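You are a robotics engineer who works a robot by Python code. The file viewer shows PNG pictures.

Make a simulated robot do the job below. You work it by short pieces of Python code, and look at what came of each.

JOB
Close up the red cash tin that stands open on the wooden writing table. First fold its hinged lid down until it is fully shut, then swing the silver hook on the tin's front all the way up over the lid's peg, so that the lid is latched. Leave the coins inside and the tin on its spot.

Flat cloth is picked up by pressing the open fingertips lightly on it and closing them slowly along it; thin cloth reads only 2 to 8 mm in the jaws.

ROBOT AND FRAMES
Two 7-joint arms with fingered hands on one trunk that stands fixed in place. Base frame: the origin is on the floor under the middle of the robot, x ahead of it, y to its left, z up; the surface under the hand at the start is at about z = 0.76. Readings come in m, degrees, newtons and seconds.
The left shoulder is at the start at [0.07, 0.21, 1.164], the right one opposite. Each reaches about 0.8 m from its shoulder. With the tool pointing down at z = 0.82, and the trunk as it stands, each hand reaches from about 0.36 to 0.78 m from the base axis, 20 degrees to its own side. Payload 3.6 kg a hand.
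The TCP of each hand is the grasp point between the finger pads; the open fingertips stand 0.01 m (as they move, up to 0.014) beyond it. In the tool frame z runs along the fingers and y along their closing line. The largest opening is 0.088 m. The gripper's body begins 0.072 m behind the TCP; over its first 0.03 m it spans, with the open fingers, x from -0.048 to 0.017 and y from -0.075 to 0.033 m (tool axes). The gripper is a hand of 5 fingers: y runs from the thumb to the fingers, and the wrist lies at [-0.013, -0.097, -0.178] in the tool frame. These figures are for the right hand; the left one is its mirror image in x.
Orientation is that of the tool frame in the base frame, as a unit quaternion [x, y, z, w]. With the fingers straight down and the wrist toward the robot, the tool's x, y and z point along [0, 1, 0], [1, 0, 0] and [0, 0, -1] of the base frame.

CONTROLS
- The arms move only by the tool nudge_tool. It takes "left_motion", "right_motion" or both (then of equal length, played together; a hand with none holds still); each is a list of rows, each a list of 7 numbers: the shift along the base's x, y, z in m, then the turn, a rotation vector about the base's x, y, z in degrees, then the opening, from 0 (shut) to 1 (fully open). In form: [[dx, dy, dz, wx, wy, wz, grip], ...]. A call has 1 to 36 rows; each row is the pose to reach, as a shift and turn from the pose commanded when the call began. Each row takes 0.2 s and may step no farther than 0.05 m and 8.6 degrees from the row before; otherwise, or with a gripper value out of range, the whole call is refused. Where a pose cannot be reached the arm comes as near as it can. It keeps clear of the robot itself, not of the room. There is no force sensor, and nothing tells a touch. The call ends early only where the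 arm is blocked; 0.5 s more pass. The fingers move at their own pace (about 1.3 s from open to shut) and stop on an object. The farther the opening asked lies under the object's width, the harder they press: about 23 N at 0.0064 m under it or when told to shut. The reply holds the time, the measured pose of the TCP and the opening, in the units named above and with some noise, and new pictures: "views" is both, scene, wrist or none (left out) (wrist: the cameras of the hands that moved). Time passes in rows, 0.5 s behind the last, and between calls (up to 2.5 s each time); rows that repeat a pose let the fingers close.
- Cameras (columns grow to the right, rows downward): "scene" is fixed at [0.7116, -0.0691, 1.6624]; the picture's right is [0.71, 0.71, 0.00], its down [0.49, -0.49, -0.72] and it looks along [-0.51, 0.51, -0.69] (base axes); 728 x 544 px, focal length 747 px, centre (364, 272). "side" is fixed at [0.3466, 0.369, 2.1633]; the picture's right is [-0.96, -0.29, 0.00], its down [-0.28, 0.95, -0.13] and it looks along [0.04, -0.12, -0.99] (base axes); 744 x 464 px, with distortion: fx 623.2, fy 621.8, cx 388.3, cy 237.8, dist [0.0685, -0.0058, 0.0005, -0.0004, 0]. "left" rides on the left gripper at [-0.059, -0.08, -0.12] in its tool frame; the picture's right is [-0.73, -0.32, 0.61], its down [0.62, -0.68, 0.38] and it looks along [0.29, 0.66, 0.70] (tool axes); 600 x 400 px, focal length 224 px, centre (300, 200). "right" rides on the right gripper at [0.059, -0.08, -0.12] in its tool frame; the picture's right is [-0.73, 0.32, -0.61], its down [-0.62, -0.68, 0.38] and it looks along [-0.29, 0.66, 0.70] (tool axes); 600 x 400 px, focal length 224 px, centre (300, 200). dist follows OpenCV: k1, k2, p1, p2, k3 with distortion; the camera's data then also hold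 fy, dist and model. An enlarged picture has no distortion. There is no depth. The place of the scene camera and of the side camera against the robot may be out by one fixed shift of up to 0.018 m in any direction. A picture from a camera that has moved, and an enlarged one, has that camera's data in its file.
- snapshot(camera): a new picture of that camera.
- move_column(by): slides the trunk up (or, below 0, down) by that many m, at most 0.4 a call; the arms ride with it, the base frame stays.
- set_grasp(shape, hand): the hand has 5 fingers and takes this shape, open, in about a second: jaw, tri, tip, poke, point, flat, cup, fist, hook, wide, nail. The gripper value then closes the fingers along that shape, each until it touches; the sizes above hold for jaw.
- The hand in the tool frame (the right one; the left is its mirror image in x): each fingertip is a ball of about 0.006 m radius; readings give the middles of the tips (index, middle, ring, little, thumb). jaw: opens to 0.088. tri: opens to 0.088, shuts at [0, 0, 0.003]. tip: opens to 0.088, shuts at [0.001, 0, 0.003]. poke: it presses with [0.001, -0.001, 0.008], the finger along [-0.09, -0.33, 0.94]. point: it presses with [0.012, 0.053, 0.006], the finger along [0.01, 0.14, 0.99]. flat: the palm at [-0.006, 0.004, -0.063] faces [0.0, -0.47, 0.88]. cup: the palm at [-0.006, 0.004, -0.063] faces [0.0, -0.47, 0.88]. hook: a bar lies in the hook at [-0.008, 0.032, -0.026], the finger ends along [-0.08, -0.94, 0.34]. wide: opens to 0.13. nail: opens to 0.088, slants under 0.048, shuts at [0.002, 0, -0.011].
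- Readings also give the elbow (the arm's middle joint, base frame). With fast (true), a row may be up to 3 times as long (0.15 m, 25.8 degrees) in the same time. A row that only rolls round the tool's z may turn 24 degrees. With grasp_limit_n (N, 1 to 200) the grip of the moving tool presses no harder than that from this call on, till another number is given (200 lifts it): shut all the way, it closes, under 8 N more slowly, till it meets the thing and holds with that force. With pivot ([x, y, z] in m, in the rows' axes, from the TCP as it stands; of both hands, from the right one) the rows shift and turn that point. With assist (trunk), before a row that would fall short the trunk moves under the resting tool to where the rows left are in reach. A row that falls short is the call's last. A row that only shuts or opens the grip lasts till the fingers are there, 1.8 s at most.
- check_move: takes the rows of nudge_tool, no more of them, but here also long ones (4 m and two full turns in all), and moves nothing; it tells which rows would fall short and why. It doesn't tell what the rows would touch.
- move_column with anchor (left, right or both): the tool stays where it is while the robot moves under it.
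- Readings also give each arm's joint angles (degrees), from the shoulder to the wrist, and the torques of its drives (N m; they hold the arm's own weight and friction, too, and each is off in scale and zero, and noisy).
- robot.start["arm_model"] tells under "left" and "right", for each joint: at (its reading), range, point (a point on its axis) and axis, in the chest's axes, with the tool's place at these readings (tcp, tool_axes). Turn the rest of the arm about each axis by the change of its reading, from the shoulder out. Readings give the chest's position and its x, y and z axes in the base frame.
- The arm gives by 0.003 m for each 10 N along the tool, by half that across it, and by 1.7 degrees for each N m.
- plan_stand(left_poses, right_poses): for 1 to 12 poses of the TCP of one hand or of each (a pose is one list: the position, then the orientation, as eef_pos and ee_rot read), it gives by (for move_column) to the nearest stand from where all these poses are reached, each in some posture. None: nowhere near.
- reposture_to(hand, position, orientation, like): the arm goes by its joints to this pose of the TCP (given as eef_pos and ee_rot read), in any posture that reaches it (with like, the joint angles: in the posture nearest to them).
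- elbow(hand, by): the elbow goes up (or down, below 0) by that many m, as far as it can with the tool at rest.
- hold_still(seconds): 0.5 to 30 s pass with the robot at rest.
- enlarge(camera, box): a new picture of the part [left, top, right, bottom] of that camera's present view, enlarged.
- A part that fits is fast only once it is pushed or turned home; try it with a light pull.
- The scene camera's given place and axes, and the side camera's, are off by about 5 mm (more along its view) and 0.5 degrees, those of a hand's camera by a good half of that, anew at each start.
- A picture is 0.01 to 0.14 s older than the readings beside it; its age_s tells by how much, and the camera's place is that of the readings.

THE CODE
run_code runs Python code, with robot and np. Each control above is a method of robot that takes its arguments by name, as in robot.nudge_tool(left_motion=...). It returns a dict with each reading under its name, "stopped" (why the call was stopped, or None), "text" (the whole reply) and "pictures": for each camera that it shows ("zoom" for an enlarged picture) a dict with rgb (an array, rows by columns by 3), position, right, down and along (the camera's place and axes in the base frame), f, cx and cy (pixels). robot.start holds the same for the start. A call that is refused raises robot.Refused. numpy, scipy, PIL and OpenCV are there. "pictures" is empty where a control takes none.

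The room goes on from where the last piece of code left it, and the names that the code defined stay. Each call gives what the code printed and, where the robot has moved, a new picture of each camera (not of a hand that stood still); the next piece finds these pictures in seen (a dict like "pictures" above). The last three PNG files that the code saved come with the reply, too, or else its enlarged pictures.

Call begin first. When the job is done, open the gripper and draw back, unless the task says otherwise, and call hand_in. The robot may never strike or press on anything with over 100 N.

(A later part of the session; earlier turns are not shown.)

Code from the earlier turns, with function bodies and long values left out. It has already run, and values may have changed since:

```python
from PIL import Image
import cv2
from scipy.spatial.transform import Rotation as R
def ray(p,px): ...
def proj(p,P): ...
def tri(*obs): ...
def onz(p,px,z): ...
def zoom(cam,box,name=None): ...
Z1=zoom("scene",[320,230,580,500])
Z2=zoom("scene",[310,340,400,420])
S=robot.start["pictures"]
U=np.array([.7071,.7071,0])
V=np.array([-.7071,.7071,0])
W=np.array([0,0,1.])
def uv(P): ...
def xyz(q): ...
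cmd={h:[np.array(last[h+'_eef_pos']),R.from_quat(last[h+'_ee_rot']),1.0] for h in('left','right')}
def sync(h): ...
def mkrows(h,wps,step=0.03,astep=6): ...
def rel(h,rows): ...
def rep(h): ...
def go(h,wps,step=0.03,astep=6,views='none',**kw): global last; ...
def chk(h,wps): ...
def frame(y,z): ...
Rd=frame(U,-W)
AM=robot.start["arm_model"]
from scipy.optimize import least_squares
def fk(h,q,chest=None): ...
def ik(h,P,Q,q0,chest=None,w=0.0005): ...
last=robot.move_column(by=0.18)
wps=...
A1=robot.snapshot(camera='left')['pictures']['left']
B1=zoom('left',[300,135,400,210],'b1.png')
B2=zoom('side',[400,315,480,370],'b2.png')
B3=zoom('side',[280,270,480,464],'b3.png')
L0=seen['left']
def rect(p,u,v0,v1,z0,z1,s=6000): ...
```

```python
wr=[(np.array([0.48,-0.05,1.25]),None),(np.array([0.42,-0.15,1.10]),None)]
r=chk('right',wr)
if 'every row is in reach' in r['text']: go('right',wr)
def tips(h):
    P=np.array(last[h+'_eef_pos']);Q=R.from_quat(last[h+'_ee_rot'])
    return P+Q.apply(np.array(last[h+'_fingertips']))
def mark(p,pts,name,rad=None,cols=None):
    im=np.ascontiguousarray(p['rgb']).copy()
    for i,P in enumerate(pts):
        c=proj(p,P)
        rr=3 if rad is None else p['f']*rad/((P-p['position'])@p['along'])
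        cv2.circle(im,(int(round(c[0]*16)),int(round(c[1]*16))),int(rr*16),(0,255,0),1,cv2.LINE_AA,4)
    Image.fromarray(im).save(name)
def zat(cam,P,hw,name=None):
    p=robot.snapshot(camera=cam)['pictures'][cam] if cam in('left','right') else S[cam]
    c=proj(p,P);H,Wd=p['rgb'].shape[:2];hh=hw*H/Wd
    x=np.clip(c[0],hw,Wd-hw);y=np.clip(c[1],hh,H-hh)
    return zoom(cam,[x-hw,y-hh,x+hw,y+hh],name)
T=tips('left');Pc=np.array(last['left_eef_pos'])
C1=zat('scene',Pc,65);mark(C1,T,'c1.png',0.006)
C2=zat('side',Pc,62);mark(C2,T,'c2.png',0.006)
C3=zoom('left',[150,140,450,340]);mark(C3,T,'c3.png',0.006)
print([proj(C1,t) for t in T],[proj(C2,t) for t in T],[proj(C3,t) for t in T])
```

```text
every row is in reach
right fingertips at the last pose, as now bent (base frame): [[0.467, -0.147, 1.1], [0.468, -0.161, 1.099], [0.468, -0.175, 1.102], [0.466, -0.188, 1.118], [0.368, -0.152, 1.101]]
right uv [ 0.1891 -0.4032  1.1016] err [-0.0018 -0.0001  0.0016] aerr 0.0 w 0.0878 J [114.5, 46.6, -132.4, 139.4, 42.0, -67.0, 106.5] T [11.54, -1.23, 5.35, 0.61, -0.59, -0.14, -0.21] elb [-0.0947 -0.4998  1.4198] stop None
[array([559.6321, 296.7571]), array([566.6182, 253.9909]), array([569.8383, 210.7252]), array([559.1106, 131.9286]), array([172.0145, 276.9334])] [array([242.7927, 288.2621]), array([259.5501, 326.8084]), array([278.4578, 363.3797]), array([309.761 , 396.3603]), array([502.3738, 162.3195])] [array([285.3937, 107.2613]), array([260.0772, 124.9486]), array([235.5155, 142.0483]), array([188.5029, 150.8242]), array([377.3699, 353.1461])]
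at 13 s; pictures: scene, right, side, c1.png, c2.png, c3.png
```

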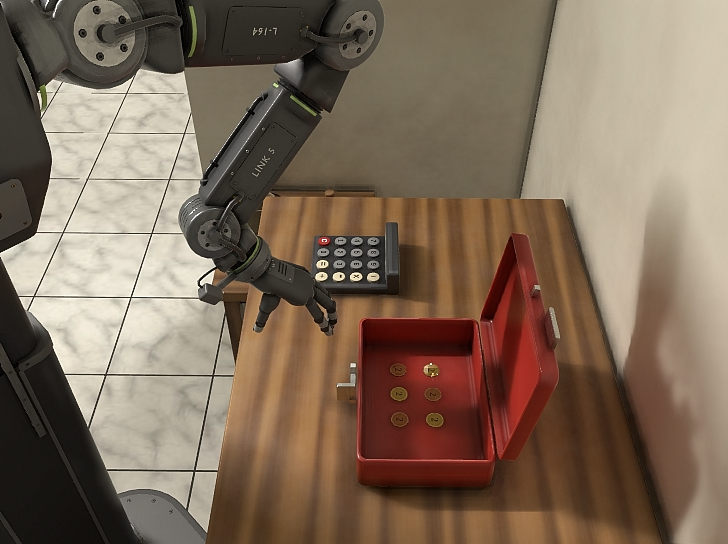

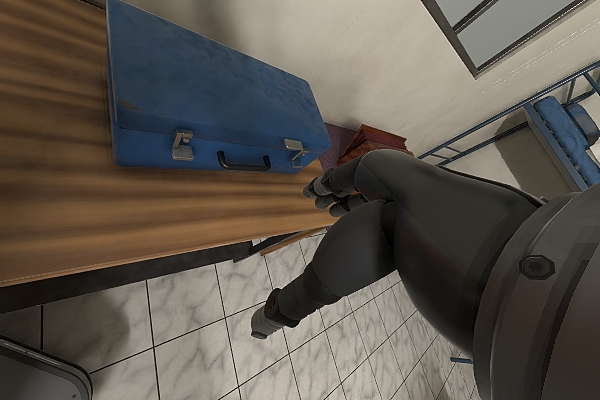

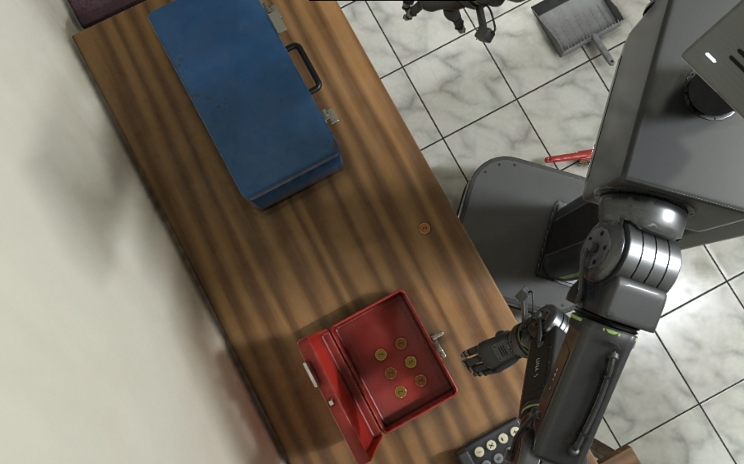

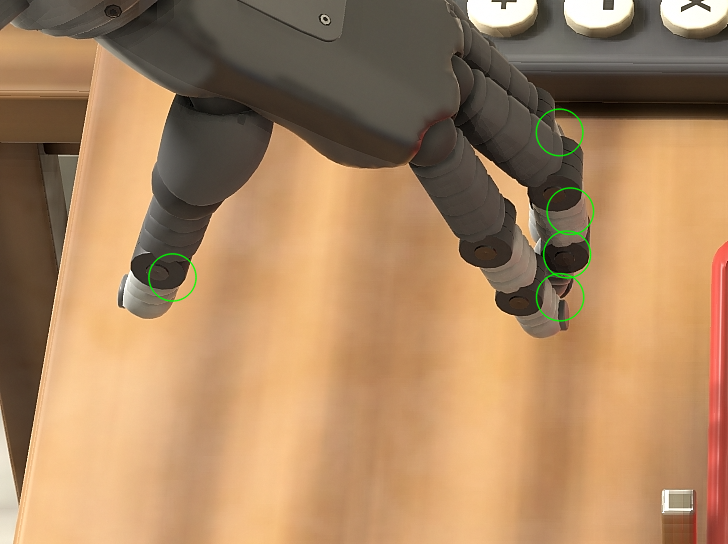

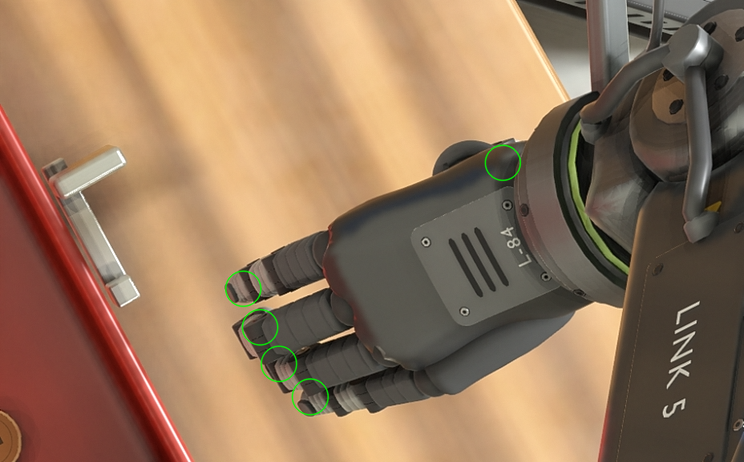

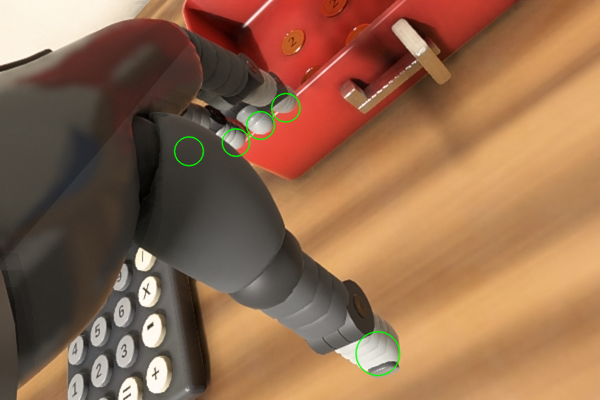

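```python
def corr(p,x,hand=False):
    q=dict(p);B=np.c_[p['right'],p['down'],p['along']]
    q['position']=p['position']+B@x[:3];B2_=B@R.from_rotvec(x[3:]).as_matrix()
    q['right'],q['down'],q['along']=B2_.T;return q
OB={"bill":[('left',B1,(160,265)),('side',B2,(400,337)),('scene',Z2,(352,172))],
 "knobTO":[('left',B1,(357,163)),('side',B2,(395,150)),('scene',Z2,(244,305)),('left',A1,(448,337))],
 "knobTI":[('left',B1,(292,90)),('side',B2,(311,193)),('scene',Z2,(366,305))],
 "peg":[('side',B3,(255,317)),('scene',Z1,(539,117)),('left',A1,(246,93))],
 "c1":[('side',B3,(422,176)),('scene',Z1,(263,381)),('left',A1,(417,258))],
 "c2":[('side',B3,(445,220)),('scene',Z1,(261,329)),('left',A1,(389,275.5))],
 "c3":[('side',B3,(469,264)),('scene',Z1,(259,282)),('left',A1,(363,291.5))],
 "c4":[('side',B3,(373,203)),('scene',Z1,(333,382)),('left',A1,(395,229)),('left',L0,(340,122))],
 "c5":[('side',B3,(397,247)),('scene',Z1,(330,330)),('left',A1,(371,246)),('left',B1,(126,37))],
 "c6":[('side',B3,(421,292)),('scene',Z1,(326,282)),('left',A1,(347.5,262))],
}
KN=[(T[4],'scene',C1,(148,296)),(T[0],'scene',C1,(541,315)),(T[0],'side',C2,(243,289)),(T[4],'left',C3,(377,352)),(T[0],'left',C3,(285,106)),(T[1],'left',C3,(260,123))]
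names=list(OB);X0=np.array([tri(*[(p,px) for _,p,px in OB[n]])[0] for n in names])
ci={'scene':0,'side':1,'left':2}
def f(x):
    c=x[:18].reshape(3,6);X=x[18:].reshape(-1,3);res=[]
    def e(P,cam,p,px,s):
        q=corr(p,c[ci[cam]]);d=(P-q['position'])@q['along']
        return (proj(q,P)-px)/p['f']*d/s
    for P,n in zip(X,names):
        for cam,p,px in OB[n]: res+=list(e(P,cam,p,px,0.0008))
    for P,cam,p,px in KN: res+=list(e(P,cam,p,px,0.001))
    res+=list(c[0,:3]/0.01)+list(c[1,:3]/0.01)+list(c[2,:3]/0.002)+list(c[0,3:]/0.008)+list(c[1,3:]/0.008)+list(c[2,3:]/0.004)
    return np.array(res)
s=least_squares(f,np.r_[np.zeros(18),X0.ravel()]);CC={k:s.x[:18].reshape(3,6)[i] for k,i in ci.items()};CC['right']=np.zeros(6)
print(CC,np.abs(s.fun).max(),np.sqrt(np.mean(s.fun**2)))
for n,P in zip(names,s.x[18:].reshape(-1,3)):print(n,uv(P))
def cz(cam,P,hw,name=None): return corr(zat(cam,P,hw,name),CC[cam])
D1=cz('scene',xyz([0.67,0.07,0.99]),60,'d1.png')
D2=cz('scene',xyz([0.64,-0.02,0.83]),60,'d2.png')
D3=cz('side',xyz([0.67,0.07,1.0]),60,'d3.png')
```

```text
{'scene': array([ 0.0013, -0.0029,  0.0031,  0.0019,  0.0035, -0.0027]), 'side': array([-0.0026, -0.0033,  0.0011, -0.0028,  0.0011,  0.0017]), 'left': array([-0.0003, -0.0002, -0.0024, -0.0046,  0.0034, -0.0017]), 'right': array([0., 0., 0., 0., 0., 0.])} 1.6465824931593382 0.4690280031792309
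bill [0.4431 0.1422 0.8114]
knobTO [0.4222 0.0996 0.8209]
knobTI [0.4463 0.0993 0.8215]
peg [0.6698 0.099  1.0148]
c1 [0.5108 0.0801 0.7669]
c2 [0.5109 0.125  0.7678]
c3 [0.511  0.1701 0.7667]
c4 [0.5614 0.0799 0.7658]
c5 [0.5612 0.1246 0.767 ]
c6 [0.5616 0.1708 0.7654]
at 13 s; pictures: d1.png, d2.png, d3.png
```

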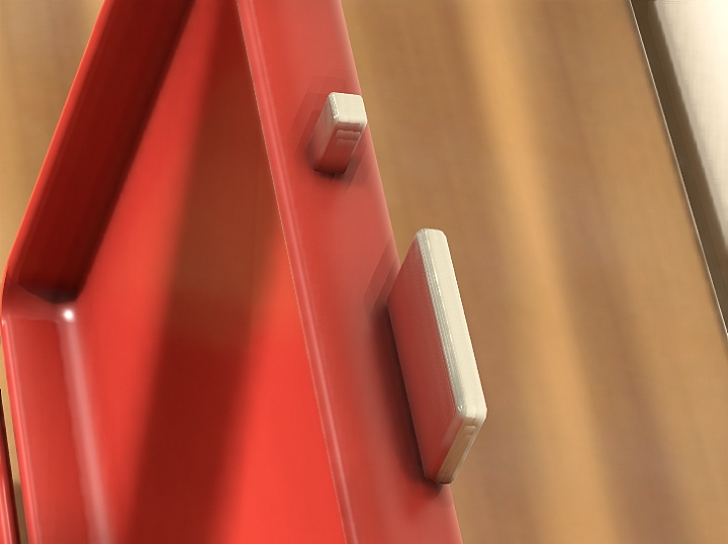

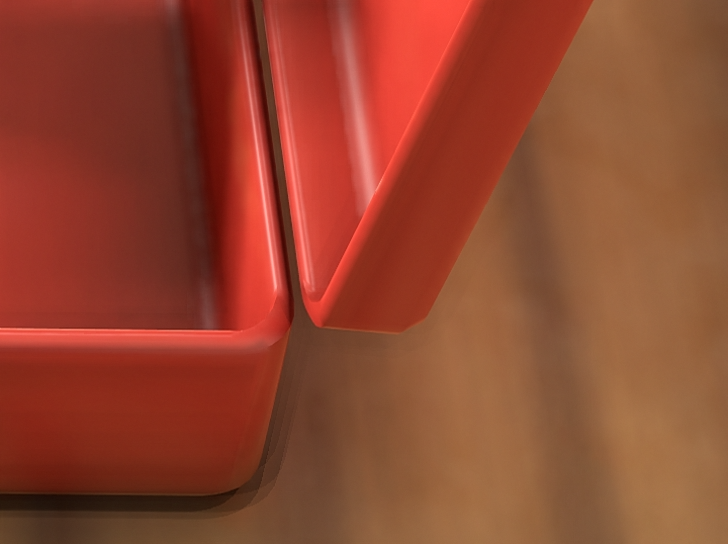

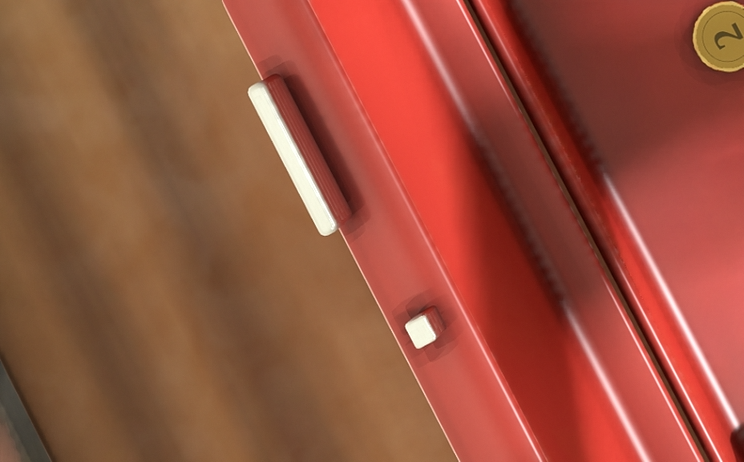

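```python
def onv(p,px,v):
    o,d=ray(p,px);return uv(o+d*(v-o@V)/(d@V))
def onu(p,px,u):
    o,d=ray(p,px);return uv(o+d*(u-o@U)/(d@U))
for n,o in [('tab near top',[(D1,(472,416)),(D3,(257,87))]),('tab far top',[(D1,(431,231)),(D3,(329,232))]),('peg',[(D1,(349,108)),(D3,(420,332))]),('tab near base inner',[(D1,(426,477)),(D3,(279,76))])]:
    X,e=tri(*o);print(n,uv(X),e)
Z1c=corr(Z1,CC['scene']);B3c=corr(B3,CC['side'])
for n,px in [('front near',(422,45)),('back near',(252,135)),('back far',(383,393)),('front far',(560,297))]:
    print(n,uv(onz(B3c,px,0.822)))
for n,px in [('body back top',(291,325)),('body bottom',(100,494)),('body top',(100,338)),('lid hinge rim',(316,325)),('lid back top',(424,330)),('lid rim',(470,5)),('lid top',(590,3))]:
    print(n,onv(D2,px,-0.025))
for n,px in [('lid rim front',(546,290)),('lid top front',(584,298)),('front',(176,462))]:
    print(n,onv(Z1c,px,-0.025))
```

```text
tab near top [0.6791 0.0147 1.0185] [0.0001, 0.0001]
tab far top [0.6797 0.0613 1.0197] [0.0001, 0.0001]
peg [0.6704 0.0992 1.0157] [0.0002, 0.0002]
tab near base inner [0.6742 0.0151 1.0003] [0.0003, 0.0003]
front near [ 0.455  -0.0244  0.822 ]
back near [ 0.6258 -0.0265  0.822 ]
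back far [0.6296 0.2242 0.822 ]
front far [0.4545 0.2266 0.822 ]
body back top [ 0.6276 -0.025   0.8295]
body bottom [ 0.5941 -0.025   0.7611]
body top [ 0.5879 -0.025   0.8242]
lid hinge rim [ 0.6329 -0.025   0.8295]
lid back top [ 0.6559 -0.025   0.8277]
lid rim [ 0.6479 -0.025   0.9425]
lid top [ 0.671  -0.025   0.9433]
lid rim front [ 0.6551 -0.025   1.0034]
lid top front [ 0.6775 -0.025   0.9964]
front [ 0.4498 -0.025   0.8284]
at 13 s; pictures: none, as the robot has not moved
```

```python
HU,HZ=0.630,0.827
def lidpt(th,a,n,v):
    t=np.radians(th)
    return xyz([HU-a*np.cos(t)+n*np.sin(t),v,HZ+a*np.sin(t)+n*np.cos(t)])
def pitchR(p,yaw=0):
    t=np.radians(p);z=np.cos(t)*U-np.sin(t)*W;y=np.sin(t)*U+np.cos(t)*W
    return R.from_rotvec(W*np.radians(yaw))*frame(y,z)
print(uv(lidpt(98,0.197,0.022,0.038)))
rng=np.random.default_rng(0)
def best(h,P,Q,chest,n=12):
    rg=np.array(AM[h]['range']);out=[]
    for i in range(n):
        q0=np.array(last[h+'_joint angles']) if i==0 else rng.uniform(rg[:,0],rg[:,1])*0.7+0.3*rg.mean(1)
        q,e,a,pts=ik(h,P,Q,q0,chest)
        if e<0.001 and a<0.5: out.append((np.min(np.minimum(q-rg[:,0],rg[:,1]-q)),q,uv(pts[3]),uv(pts[5])))
    out.sort(key=lambda x:-x[0]);return out
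for chest in (1.343,1.25,1.16):
    for p,yaw in((50,0),(40,0),(30,0),(40,-25),(30,-25)):
        o=best('left',lidpt(0,0.185,0.022,0.032),pitchR(p,yaw),chest,8)
        print(chest,p,yaw,[(round(x[0]),x[1].round(),x[2].round(2)) for x in o[:1]])
```

```text
[0.6792 0.038  1.019 ]
1.343 50 0 [(28, array([-38.,   5.,  -4., 100., -95., -49., 116.]), array([0.1 , 0.23, 1.08]))]
1.343 40 0 [(24, array([ -35.,    4.,   -5.,   91., -111.,  -57.,  129.]), array([0.11, 0.22, 1.08]))]
1.343 30 0 [(17, array([-31.,  -6.,   6.,  80.,  44.,  60., -34.]), array([0.09, 0.17, 1.07]))]
1.343 40 -25 [(14, array([-37.,  -9.,  23.,  91.,  -7.,  34.,  12.]), array([0.06, 0.19, 1.08]))]
1.343 30 -25 [(12, array([ -32.,   28.,  -24.,   80., -118.,  -69.,  151.]), array([0.21, 0.28, 1.1 ]))]
1.25 50 0 [(20, array([-46.,   5.,  -2., 123.,  98.,  48., -84.]), array([0.08, 0.26, 1.02]))]
1.25 40 0 [(2, array([-38.,  30., -24., 116., -84., -79., 111.]), array([0.19, 0.3 , 1.02]))]
1.25 30 0 [(20, array([-42.,  -3.,   1., 107.,  57.,  53., -51.]), array([0.06, 0.22, 1.  ]))]
1.25 40 -25 [(16, array([-48.,  -7.,  19., 115.,   4.,  19.,   5.]), array([0.03, 0.22, 1.03]))]
1.25 30 -25 [(12, array([-44., -11.,  22., 107.,  -3.,  35.,  11.]), array([0.03, 0.2 , 1.01]))]
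1.16 50 0 [(2, array([-49.,   3.,  -1., 142., -69., -50.,  75.]), array([0.06, 0.26, 0.94]))]
1.16 40 0 [(9, array([-48.,  21., -11., 135., -84., -67.,  95.]), array([0.13, 0.31, 0.95]))]
1.16 30 0 [(16, array([-49.,   1.,  -2., 128.,  70.,  50., -70.]), array([0.05, 0.25, 0.94]))]
1.16 40 -25 [(9, array([-54., -11.,  22., 135., -20.,   6.,  31.]), array([0.  , 0.23, 0.96]))]
1.16 30 -25 [(13, array([-53.,  -8.,  19., 128.,   8.,  22.,   3.]), array([0.01, 0.24, 0.96]))]
at 13 s; pictures: none, as the robot has not moved
```

```python
wps=[(xyz([0.43,0.15,0.92]),Rd,0.8),(xyz([0.50,0.12,0.99]),Rd,0.6),(xyz([0.56,0.06,1.08]),Rd,0.4),(xyz([0.68,0.032,1.07]),Rd,0.15),(None,None,0.15),(None,None,0.15)]
r=chk('left',wps)
if 'every row is in reach' in r['text']:
    go('left',wps); print(last['left_fingertips'])
    E1=cz('scene',xyz([0.67,0.04,1.06]),80);mark(E1,tips('left'),'e1.png',0.006)
```

```text
every row is in reach
left fingertips at the last pose, as now bent (base frame): [[0.496, 0.534, 1.069], [0.486, 0.545, 1.068], [0.476, 0.555, 1.071], [0.466, 0.563, 1.087], [0.422, 0.468, 1.07]]
left uv [0.6794 0.0327 1.0713] err [-0.0006  0.0007  0.0013] aerr 0.3 w 0.0126 J [45.7, 88.1, -62.3, 108.5, 45.3, -63.3, 79.8] T [4.62, 5.79, 3.68, 0.27, -0.38, -0.02, 0.18] elb [0.4378 0.2876 1.3282] stop None
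[[-0.0054, 0.0118, 0.0037], [0.0091, 0.0129, 0.0034], [0.0232, 0.0126, -0.0003], [0.0361, 0.0157, -0.0098], [-0.0005, -0.0129, 0.0028]]
at 17 s; pictures: scene, left, side, e1.png
```

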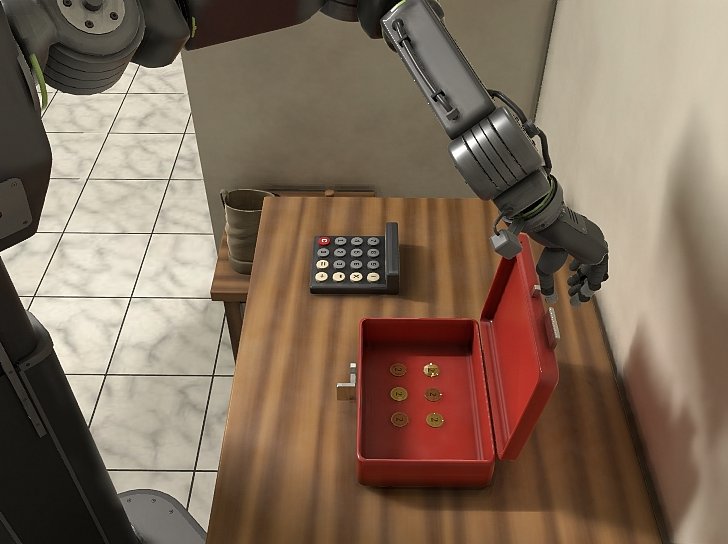

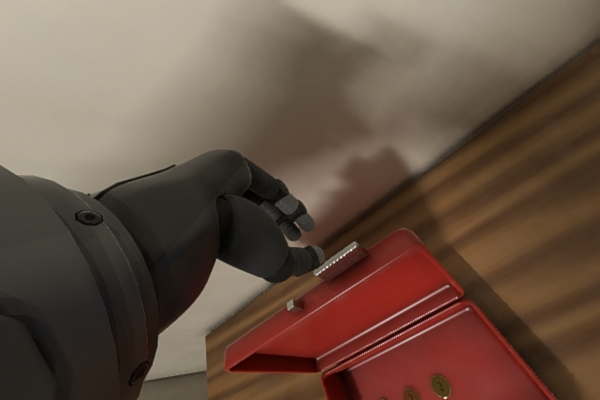

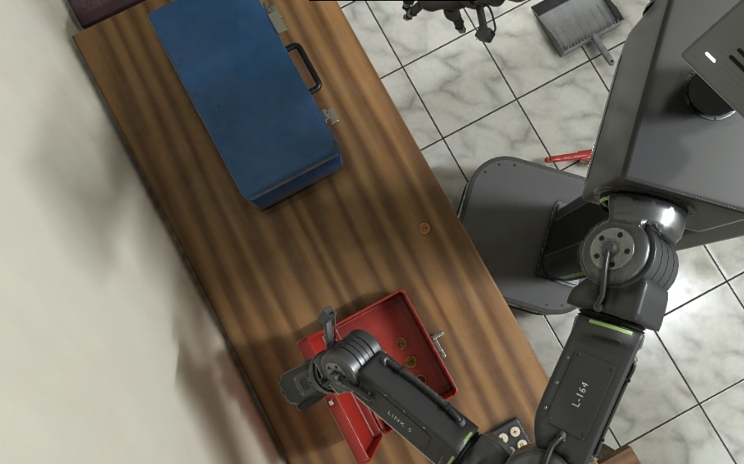

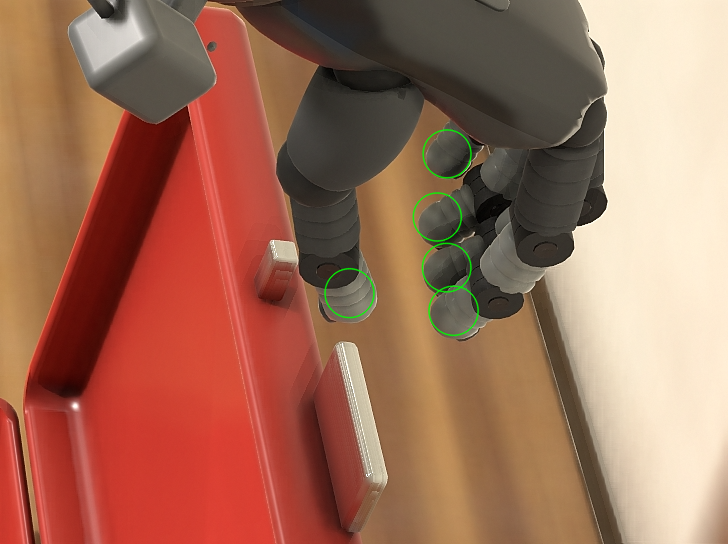

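```python
go('left',[(xyz([0.679,0.032,1.04]),Rd,0.25),(xyz([0.6785,0.032,1.0155]),Rd,0.25)],step=0.008,grasp_limit_n=6)
print(np.array([uv(t) for t in tips('left')]))
E1=cz('scene',xyz([0.67,0.04,1.02]),65);mark(E1,tips('left'),'e1.png',0.006)
E2=zoom('left',[230,170,380,270],'e2.png')
```

```text
left uv [0.6779 0.0326 1.0159] err [-0.0006  0.0006  0.0004] aerr 0.3 w 0.0217 J [40.9, 84.2, -65.3, 104.6, 38.5, -58.2, 85.3] T [4.77, 6.22, 3.66, 0.17, -0.33, 0.02, 0.2] elb [0.4475 0.2792 1.3108] stop None
[[0.6945 0.0274 1.0127]
 [0.6945 0.042  1.0123]
 [0.6949 0.0559 1.0156]
 [0.697  0.0686 1.0261]
 [0.6608 0.0327 1.0127]]
at 19 s; pictures: scene, left, side, e1.png, e2.png
```

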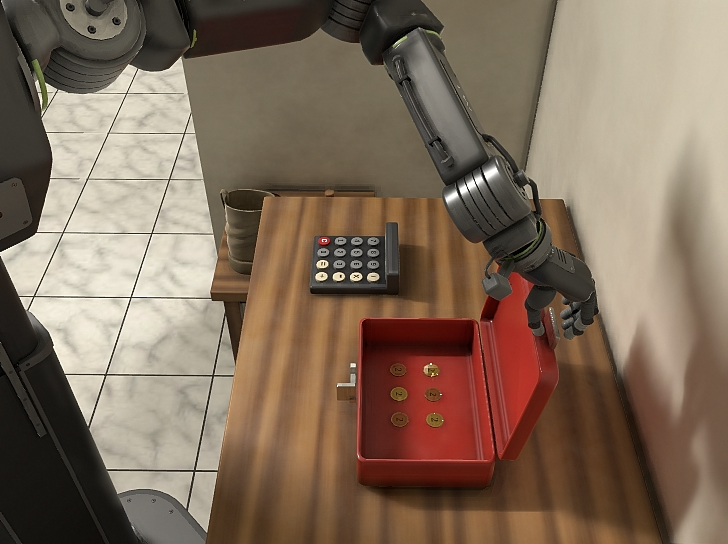

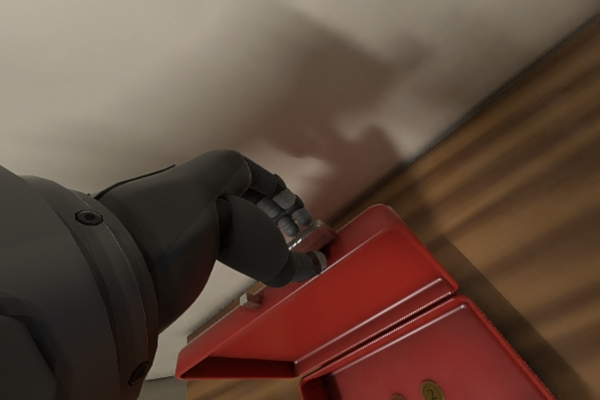

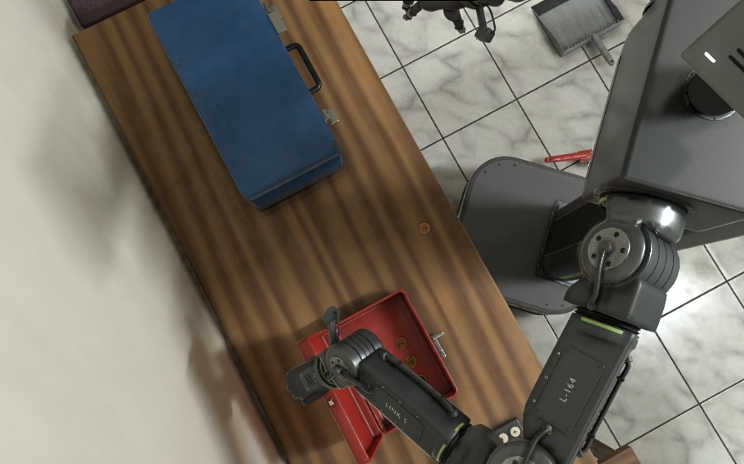

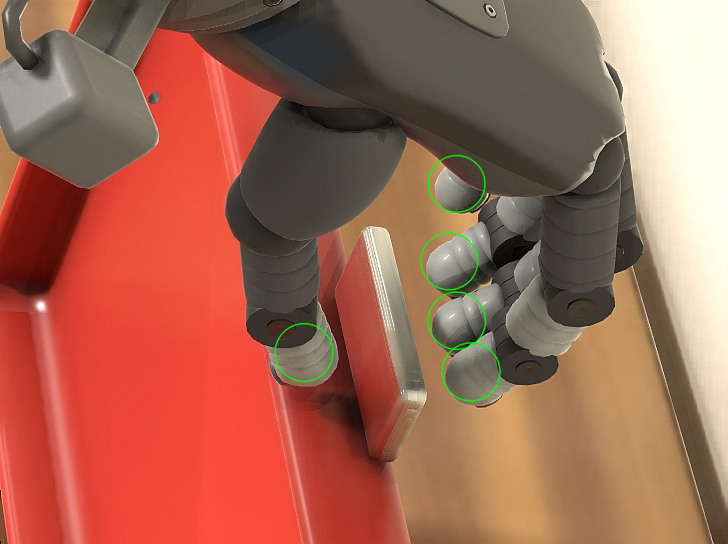

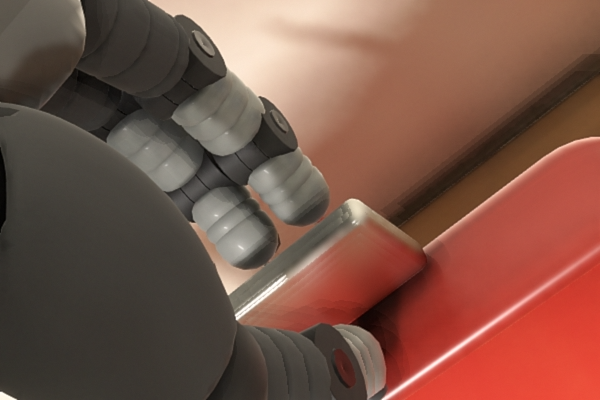

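```python
def lidpose(th,g=None,dn=0,at=0.1875,p=None):
    if p is None: p=min(90,34+th*0.64)
    ph=np.radians(p-th)
    if g is None: g=np.interp(th,[0,40,98],[0.19,0.15,0.15])
    h=0.0065+0.044*g
    a=at-h*np.sin(ph)+0.003*np.cos(ph);n=0.022+0.003*np.sin(ph)+dn
    return (lidpt(th,a,n,0.032),pitchR(p),float(g))
r=chk('left',[lidpose(t) for t in np.arange(96,-1,-6)])
go('left',[lidpose(98)]*2+[lidpose(t) for t in np.arange(96,74,-1.5)])
print(np.array([uv(t) for t in tips('left')]))
E1=cz('scene',cmd['left'][0],65);mark(E1,list(tips('left')),'e1.png',0.006)
E2=zoom('left',[230,170,380,270],'e2.png')
```

```text
every row is in reach
left fingertips at the last pose, as now bent (base frame): [[0.305, 0.344, 0.864], [0.295, 0.354, 0.864], [0.284, 0.362, 0.866], [0.27, 0.367, 0.873], [0.288, 0.335, 0.836]]
left uv [0.6019 0.0322 1.0166] err [-0.0008  0.0002  0.0014] aerr 0.3 w 0.013 J [34.6, 88.9, -69.3, 124.4, 18.3, -67.9, 107.4] T [3.5, 6.11, 2.68, 1.17, -0.36, -0.24, 0.19] elb [0.4347 0.2963 1.3247] stop None
[[0.6154 0.027  1.0157]
 [0.615  0.0413 1.0147]
 [0.615  0.0549 1.0187]
 [0.6147 0.0683 1.0291]
 [0.5888 0.0325 1.0118]]
at 23 s; pictures: scene, left, side, e1.png, e2.png
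```

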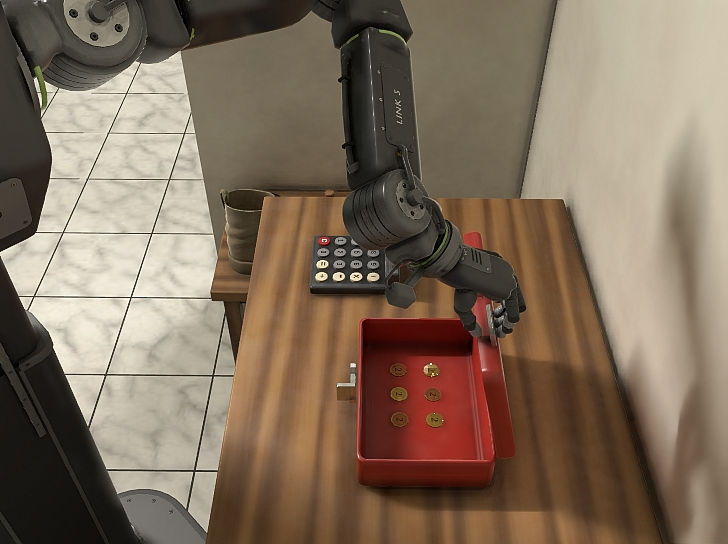

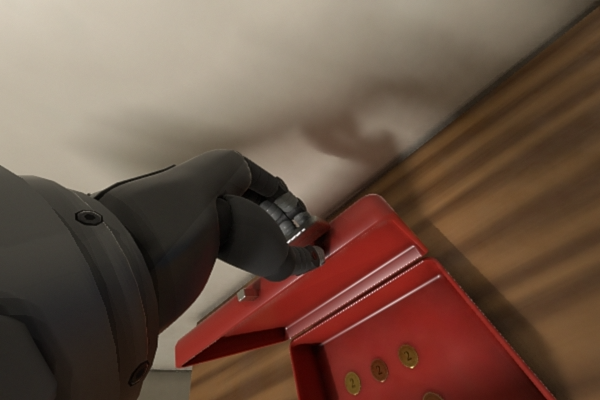

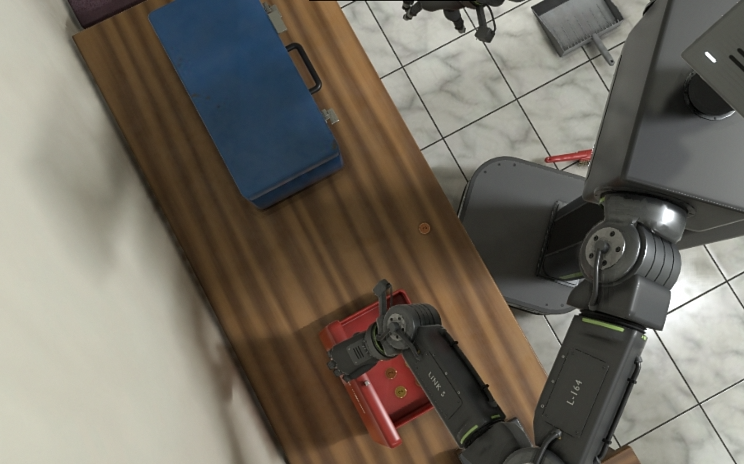

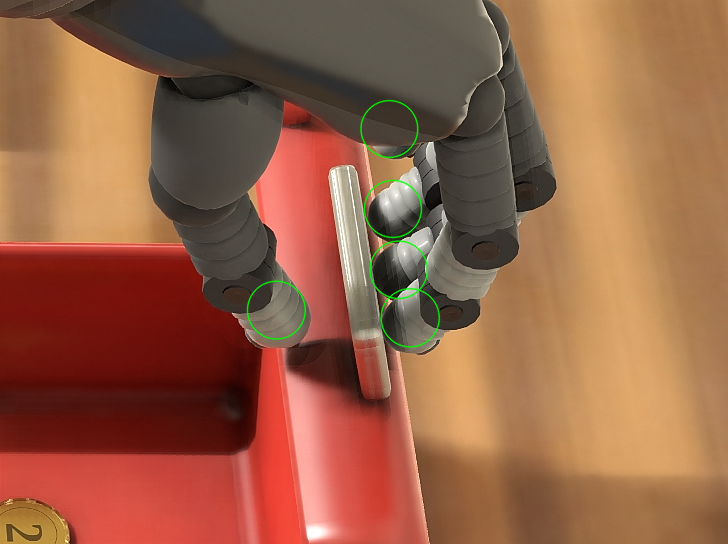

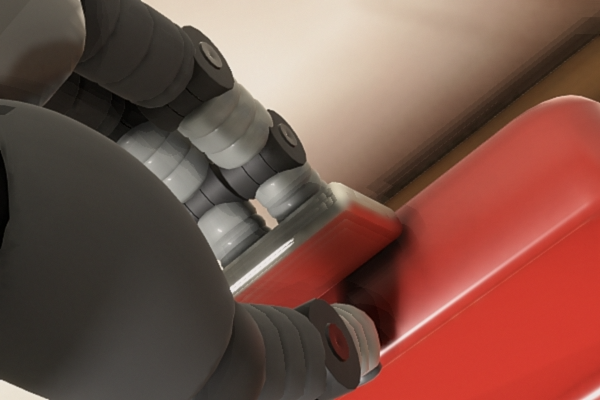

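```python
go('left',[lidpose(t) for t in np.arange(73.5,44,-1.5)])
print(np.array([uv(t) for t in tips('left')]))
E1=cz('scene',cmd['left'][0],65);mark(E1,list(tips('left')),'e1.png',0.006)
E2=zoom('left',[230,170,380,270],'e2.png')
```

```text
left uv [0.5129 0.0313 0.9763] err [-0.0015 -0.0007  0.0013] aerr 0.3 w 0.0132 J [-36.6, 21.1, 3.9, 131.8, -38.8, -62.1, 69.7] T [-0.79, 3.09, 0.95, 5.2, -0.45, 0.09, 0.18] elb [0.1734 0.2813 1.0959] stop None
[[0.526  0.0261 0.98  ]
 [0.5259 0.0404 0.9789]
 [0.5245 0.0539 0.9827]
 [0.5206 0.0673 0.9924]
 [0.5022 0.0315 0.9674]]
at 30 s; pictures: scene, left, side, e1.png, e2.png
```

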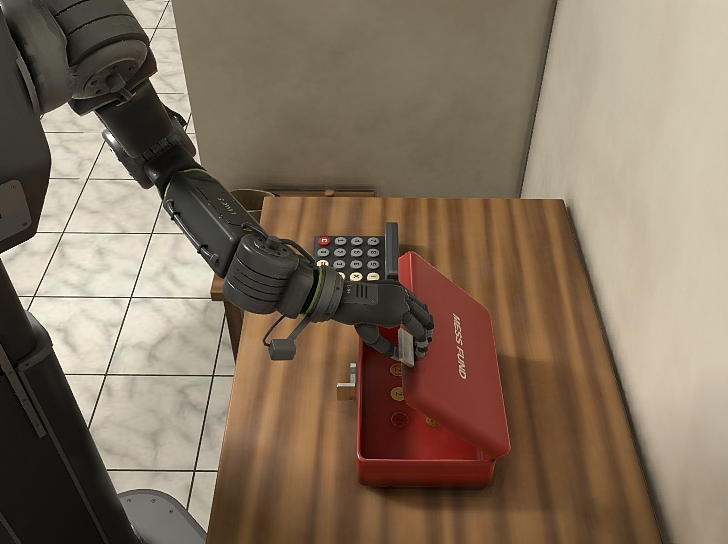

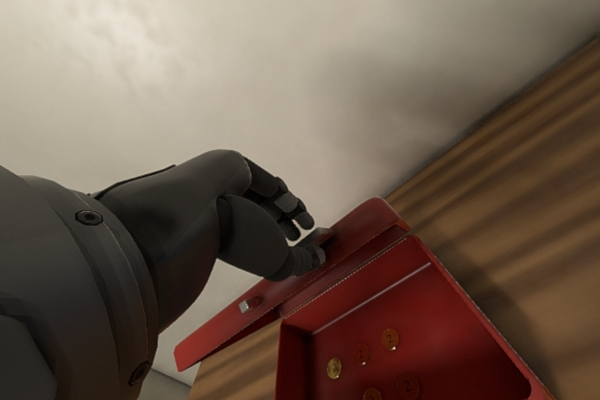

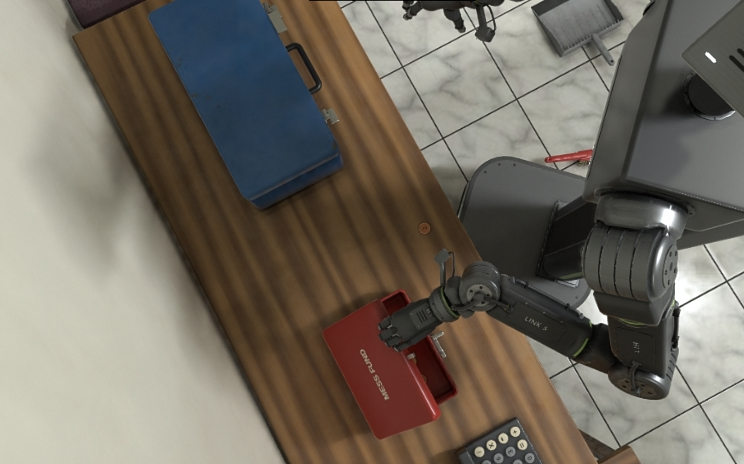

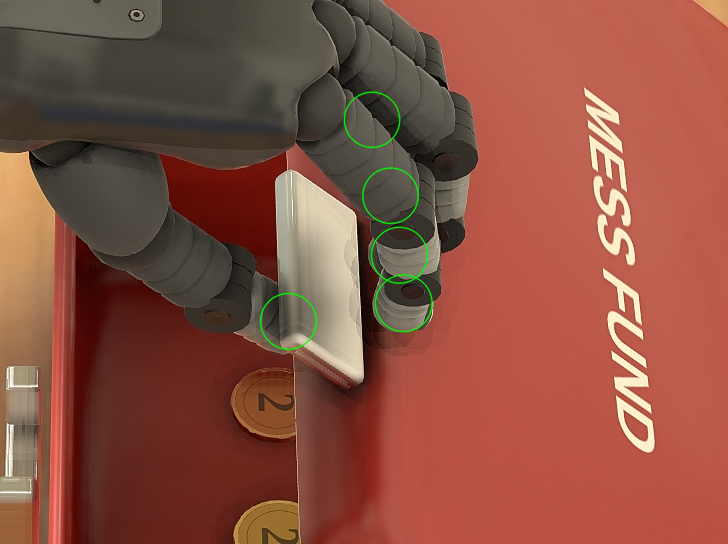

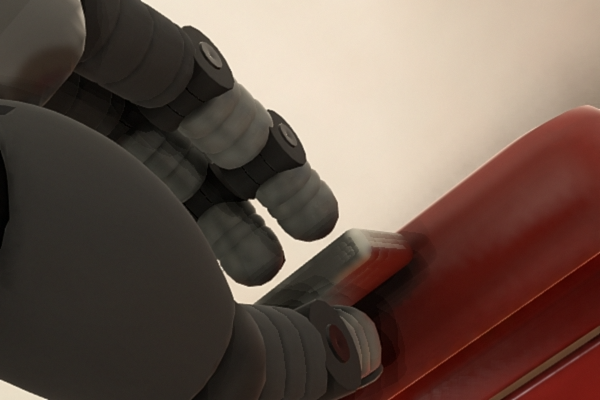

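```python
r=chk('left',[lidpose(t) for t in np.arange(42,-4,-3)])
if 'every row is in reach' in r['text']:
    go('left',[lidpose(t,at=0.187) for t in np.arange(43.5,14,-1.5)])
    print(np.array([uv(t) for t in tips('left')]))
    E1=cz('scene',cmd['left'][0],65);mark(E1,list(tips('left')),'e1.png',0.006)
    E2=zoom('left',[200,170,410,310],'e2.png')
```

```text
every row is in reach
left fingertips at the last pose, as now bent (base frame): [[0.303, 0.342, 0.851], [0.293, 0.352, 0.851], [0.281, 0.36, 0.853], [0.267, 0.364, 0.86], [0.29, 0.336, 0.829]]
left uv [0.4586 0.0314 0.8983] err [-0.0008 -0.0006  0.0013] aerr 0.1 w 0.0154 J [-39.1, 12.5, -8.6, 107.1, -92.7, -57.9, 113.7] T [-1.66, 1.71, -0.13, 4.49, -0.58, -0.4, 0.22] elb [0.1236 0.2628 1.0927] stop None
[[0.4697 0.0262 0.9061]
 [0.4705 0.0402 0.9062]
 [0.4682 0.054  0.909 ]
 [0.4635 0.066  0.9171]
 [0.4515 0.0314 0.886 ]]
at 34 s; pictures: scene, left, side, e1.png, e2.png
```

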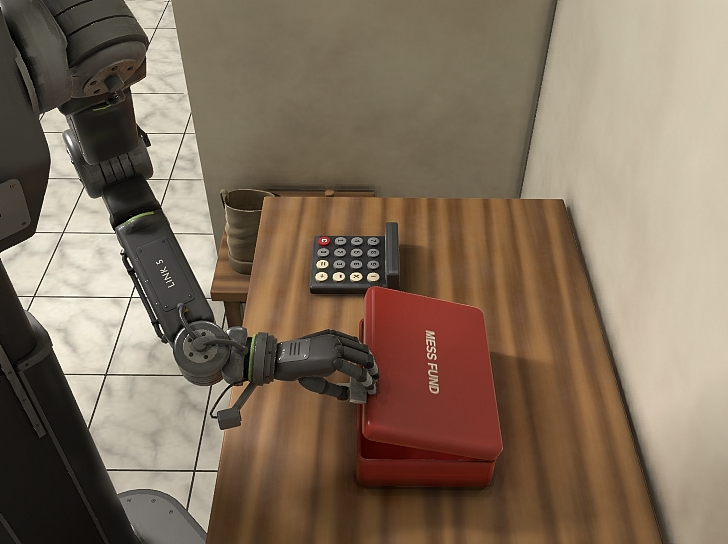

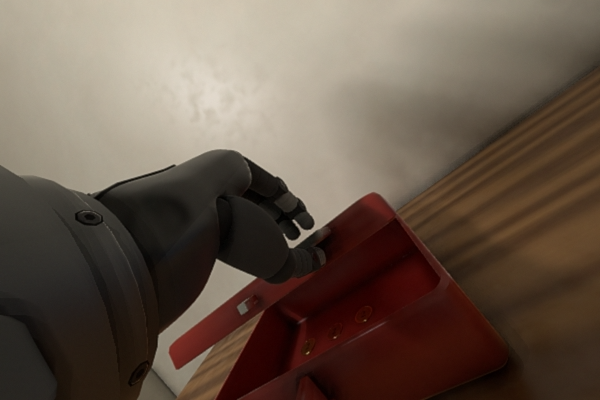

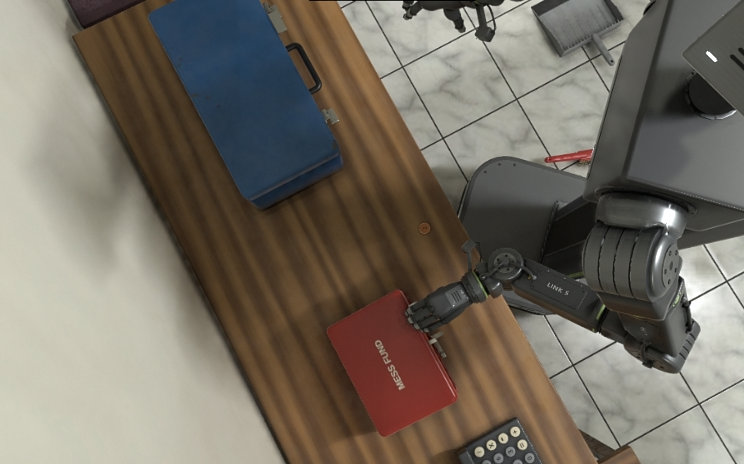

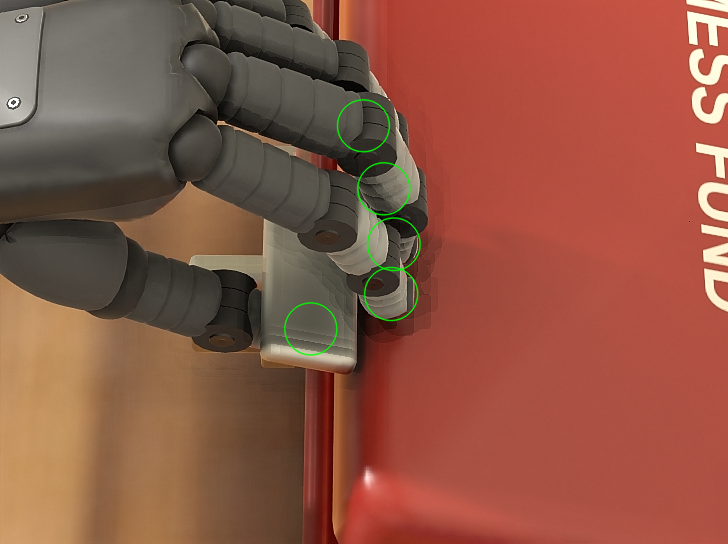

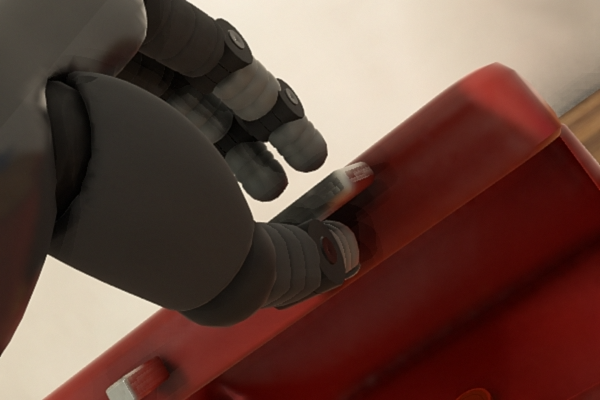

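```python
go('left',[lidpose(t,at=0.1875) for t in list(np.arange(14,3,-1))+[3,2.3,1.6,1,0.5,0,-0.3]])
print(np.array([uv(t) for t in tips('left')]))
E1=cz('scene',xyz([0.52,0.0,0.83]),100);mark(E1,list(tips('left')),'e1.png',0.006)
E2=zoom('left',[200,190,500,390],'e2.png')
```

```text
left uv [0.4465 0.0324 0.8508] err [-0.0018  0.0004  0.0011] aerr 0.3 w 0.0172 J [-31.2, 11.7, -14.6, 85.0, -108.1, -70.2, 132.3] T [-1.11, 1.04, -0.3, 3.73, -0.53, -0.65, 0.21] elb [0.1418 0.2294 1.0728] stop None
[[0.4569 0.0265 0.8619]
 [0.4568 0.0411 0.8607]
 [0.4541 0.0549 0.8631]
 [0.4481 0.0669 0.8704]
 [0.4394 0.033  0.8371]]
at 38 s; pictures: scene, left, side, e1.png, e2.png
```

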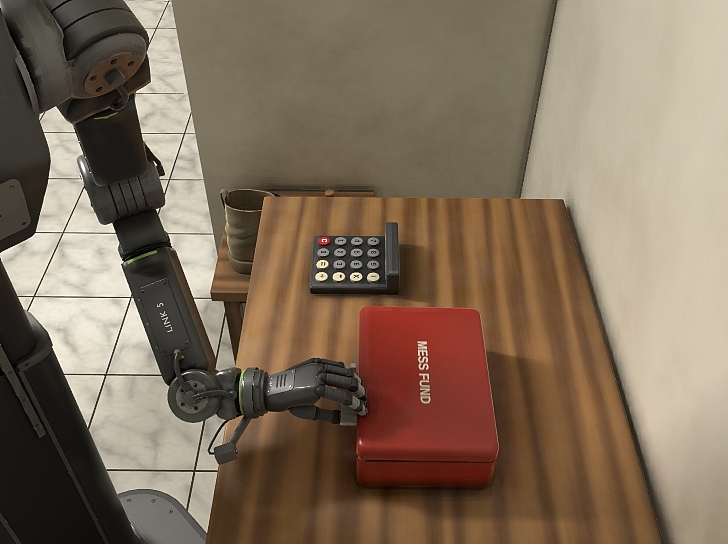

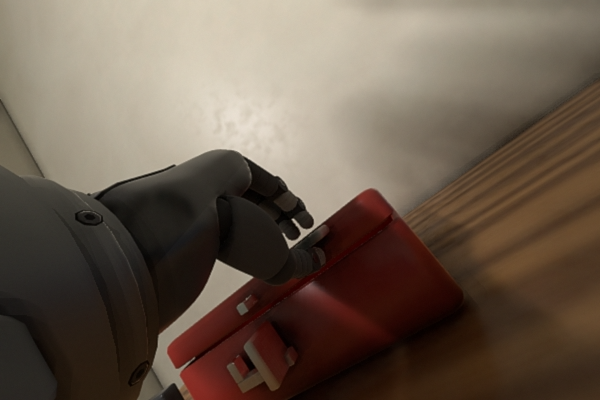

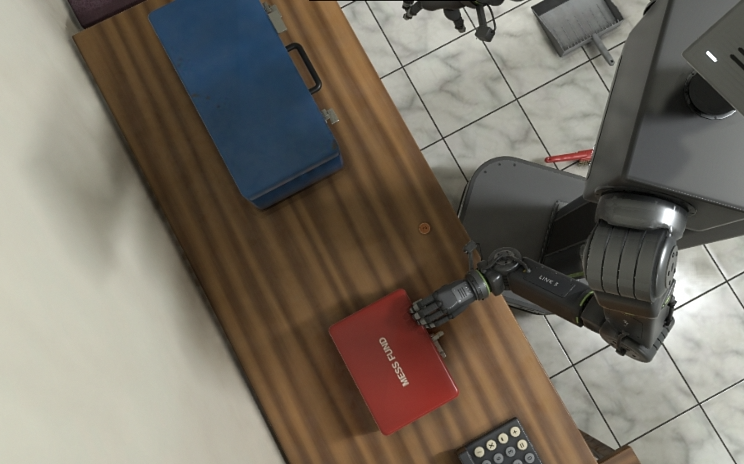

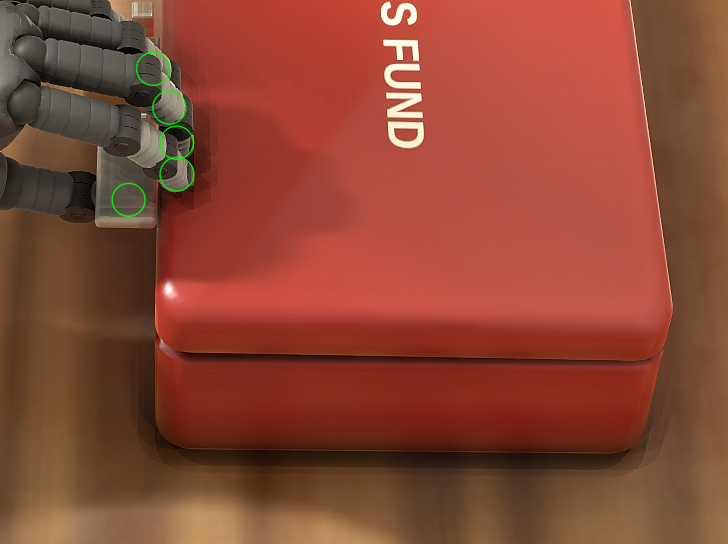

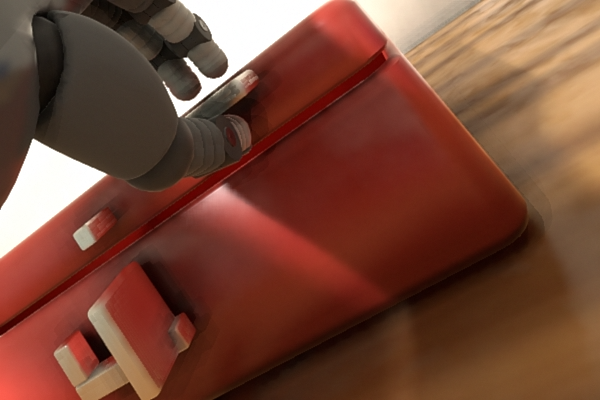

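```python
P0=cmd['left'][0].copy()
go('left',[(P0-W*0.001,None,0.25),(P0-W*0.002,None,0.31),(P0-W*0.002,None,0.36),(None,None,0.36)])
print(np.array([uv(t) for t in tips('left')]))
E2=zoom('left',[200,190,500,390],'e2.png')
go('left',[(P0-W*0.002-U*0.045,None,0.4)],step=0.008)
E3=zoom('left',[170,170,470,370],'e3.png')
E1=cz('scene',xyz([0.52,0.0,0.83]),100,'e1.png')
```

```text
left uv [0.4463 0.0341 0.8498] err [-0.0019  0.0021  0.0021] aerr 0.3 w 0.0324 J [-30.9, 11.7, -14.6, 84.5, -108.2, -70.3, 132.6] T [-1.81, 1.13, -0.19, 3.52, -0.43, -0.6, 0.19] elb [0.1417 0.2319 1.0717] stop None
[[0.4613 0.0293 0.8663]
 [0.4611 0.0431 0.8665]
 [0.4583 0.057  0.8676]
 [0.451  0.0687 0.8755]
 [0.4355 0.0337 0.8298]]
left uv [0.4032 0.033  0.8496] err [-0.      0.001   0.0019] aerr 0.3 w 0.0353 J [-34.6, 9.4, -17.6, 85.3, -111.2, -74.6, 133.1] T [-2.73, 0.85, -0.77, 3.97, -0.4, -0.58, 0.15] elb [0.1191 0.2357 1.0783] stop None
at 41 s; pictures: scene, left, side, e2.png, e3.png, e1.png
```

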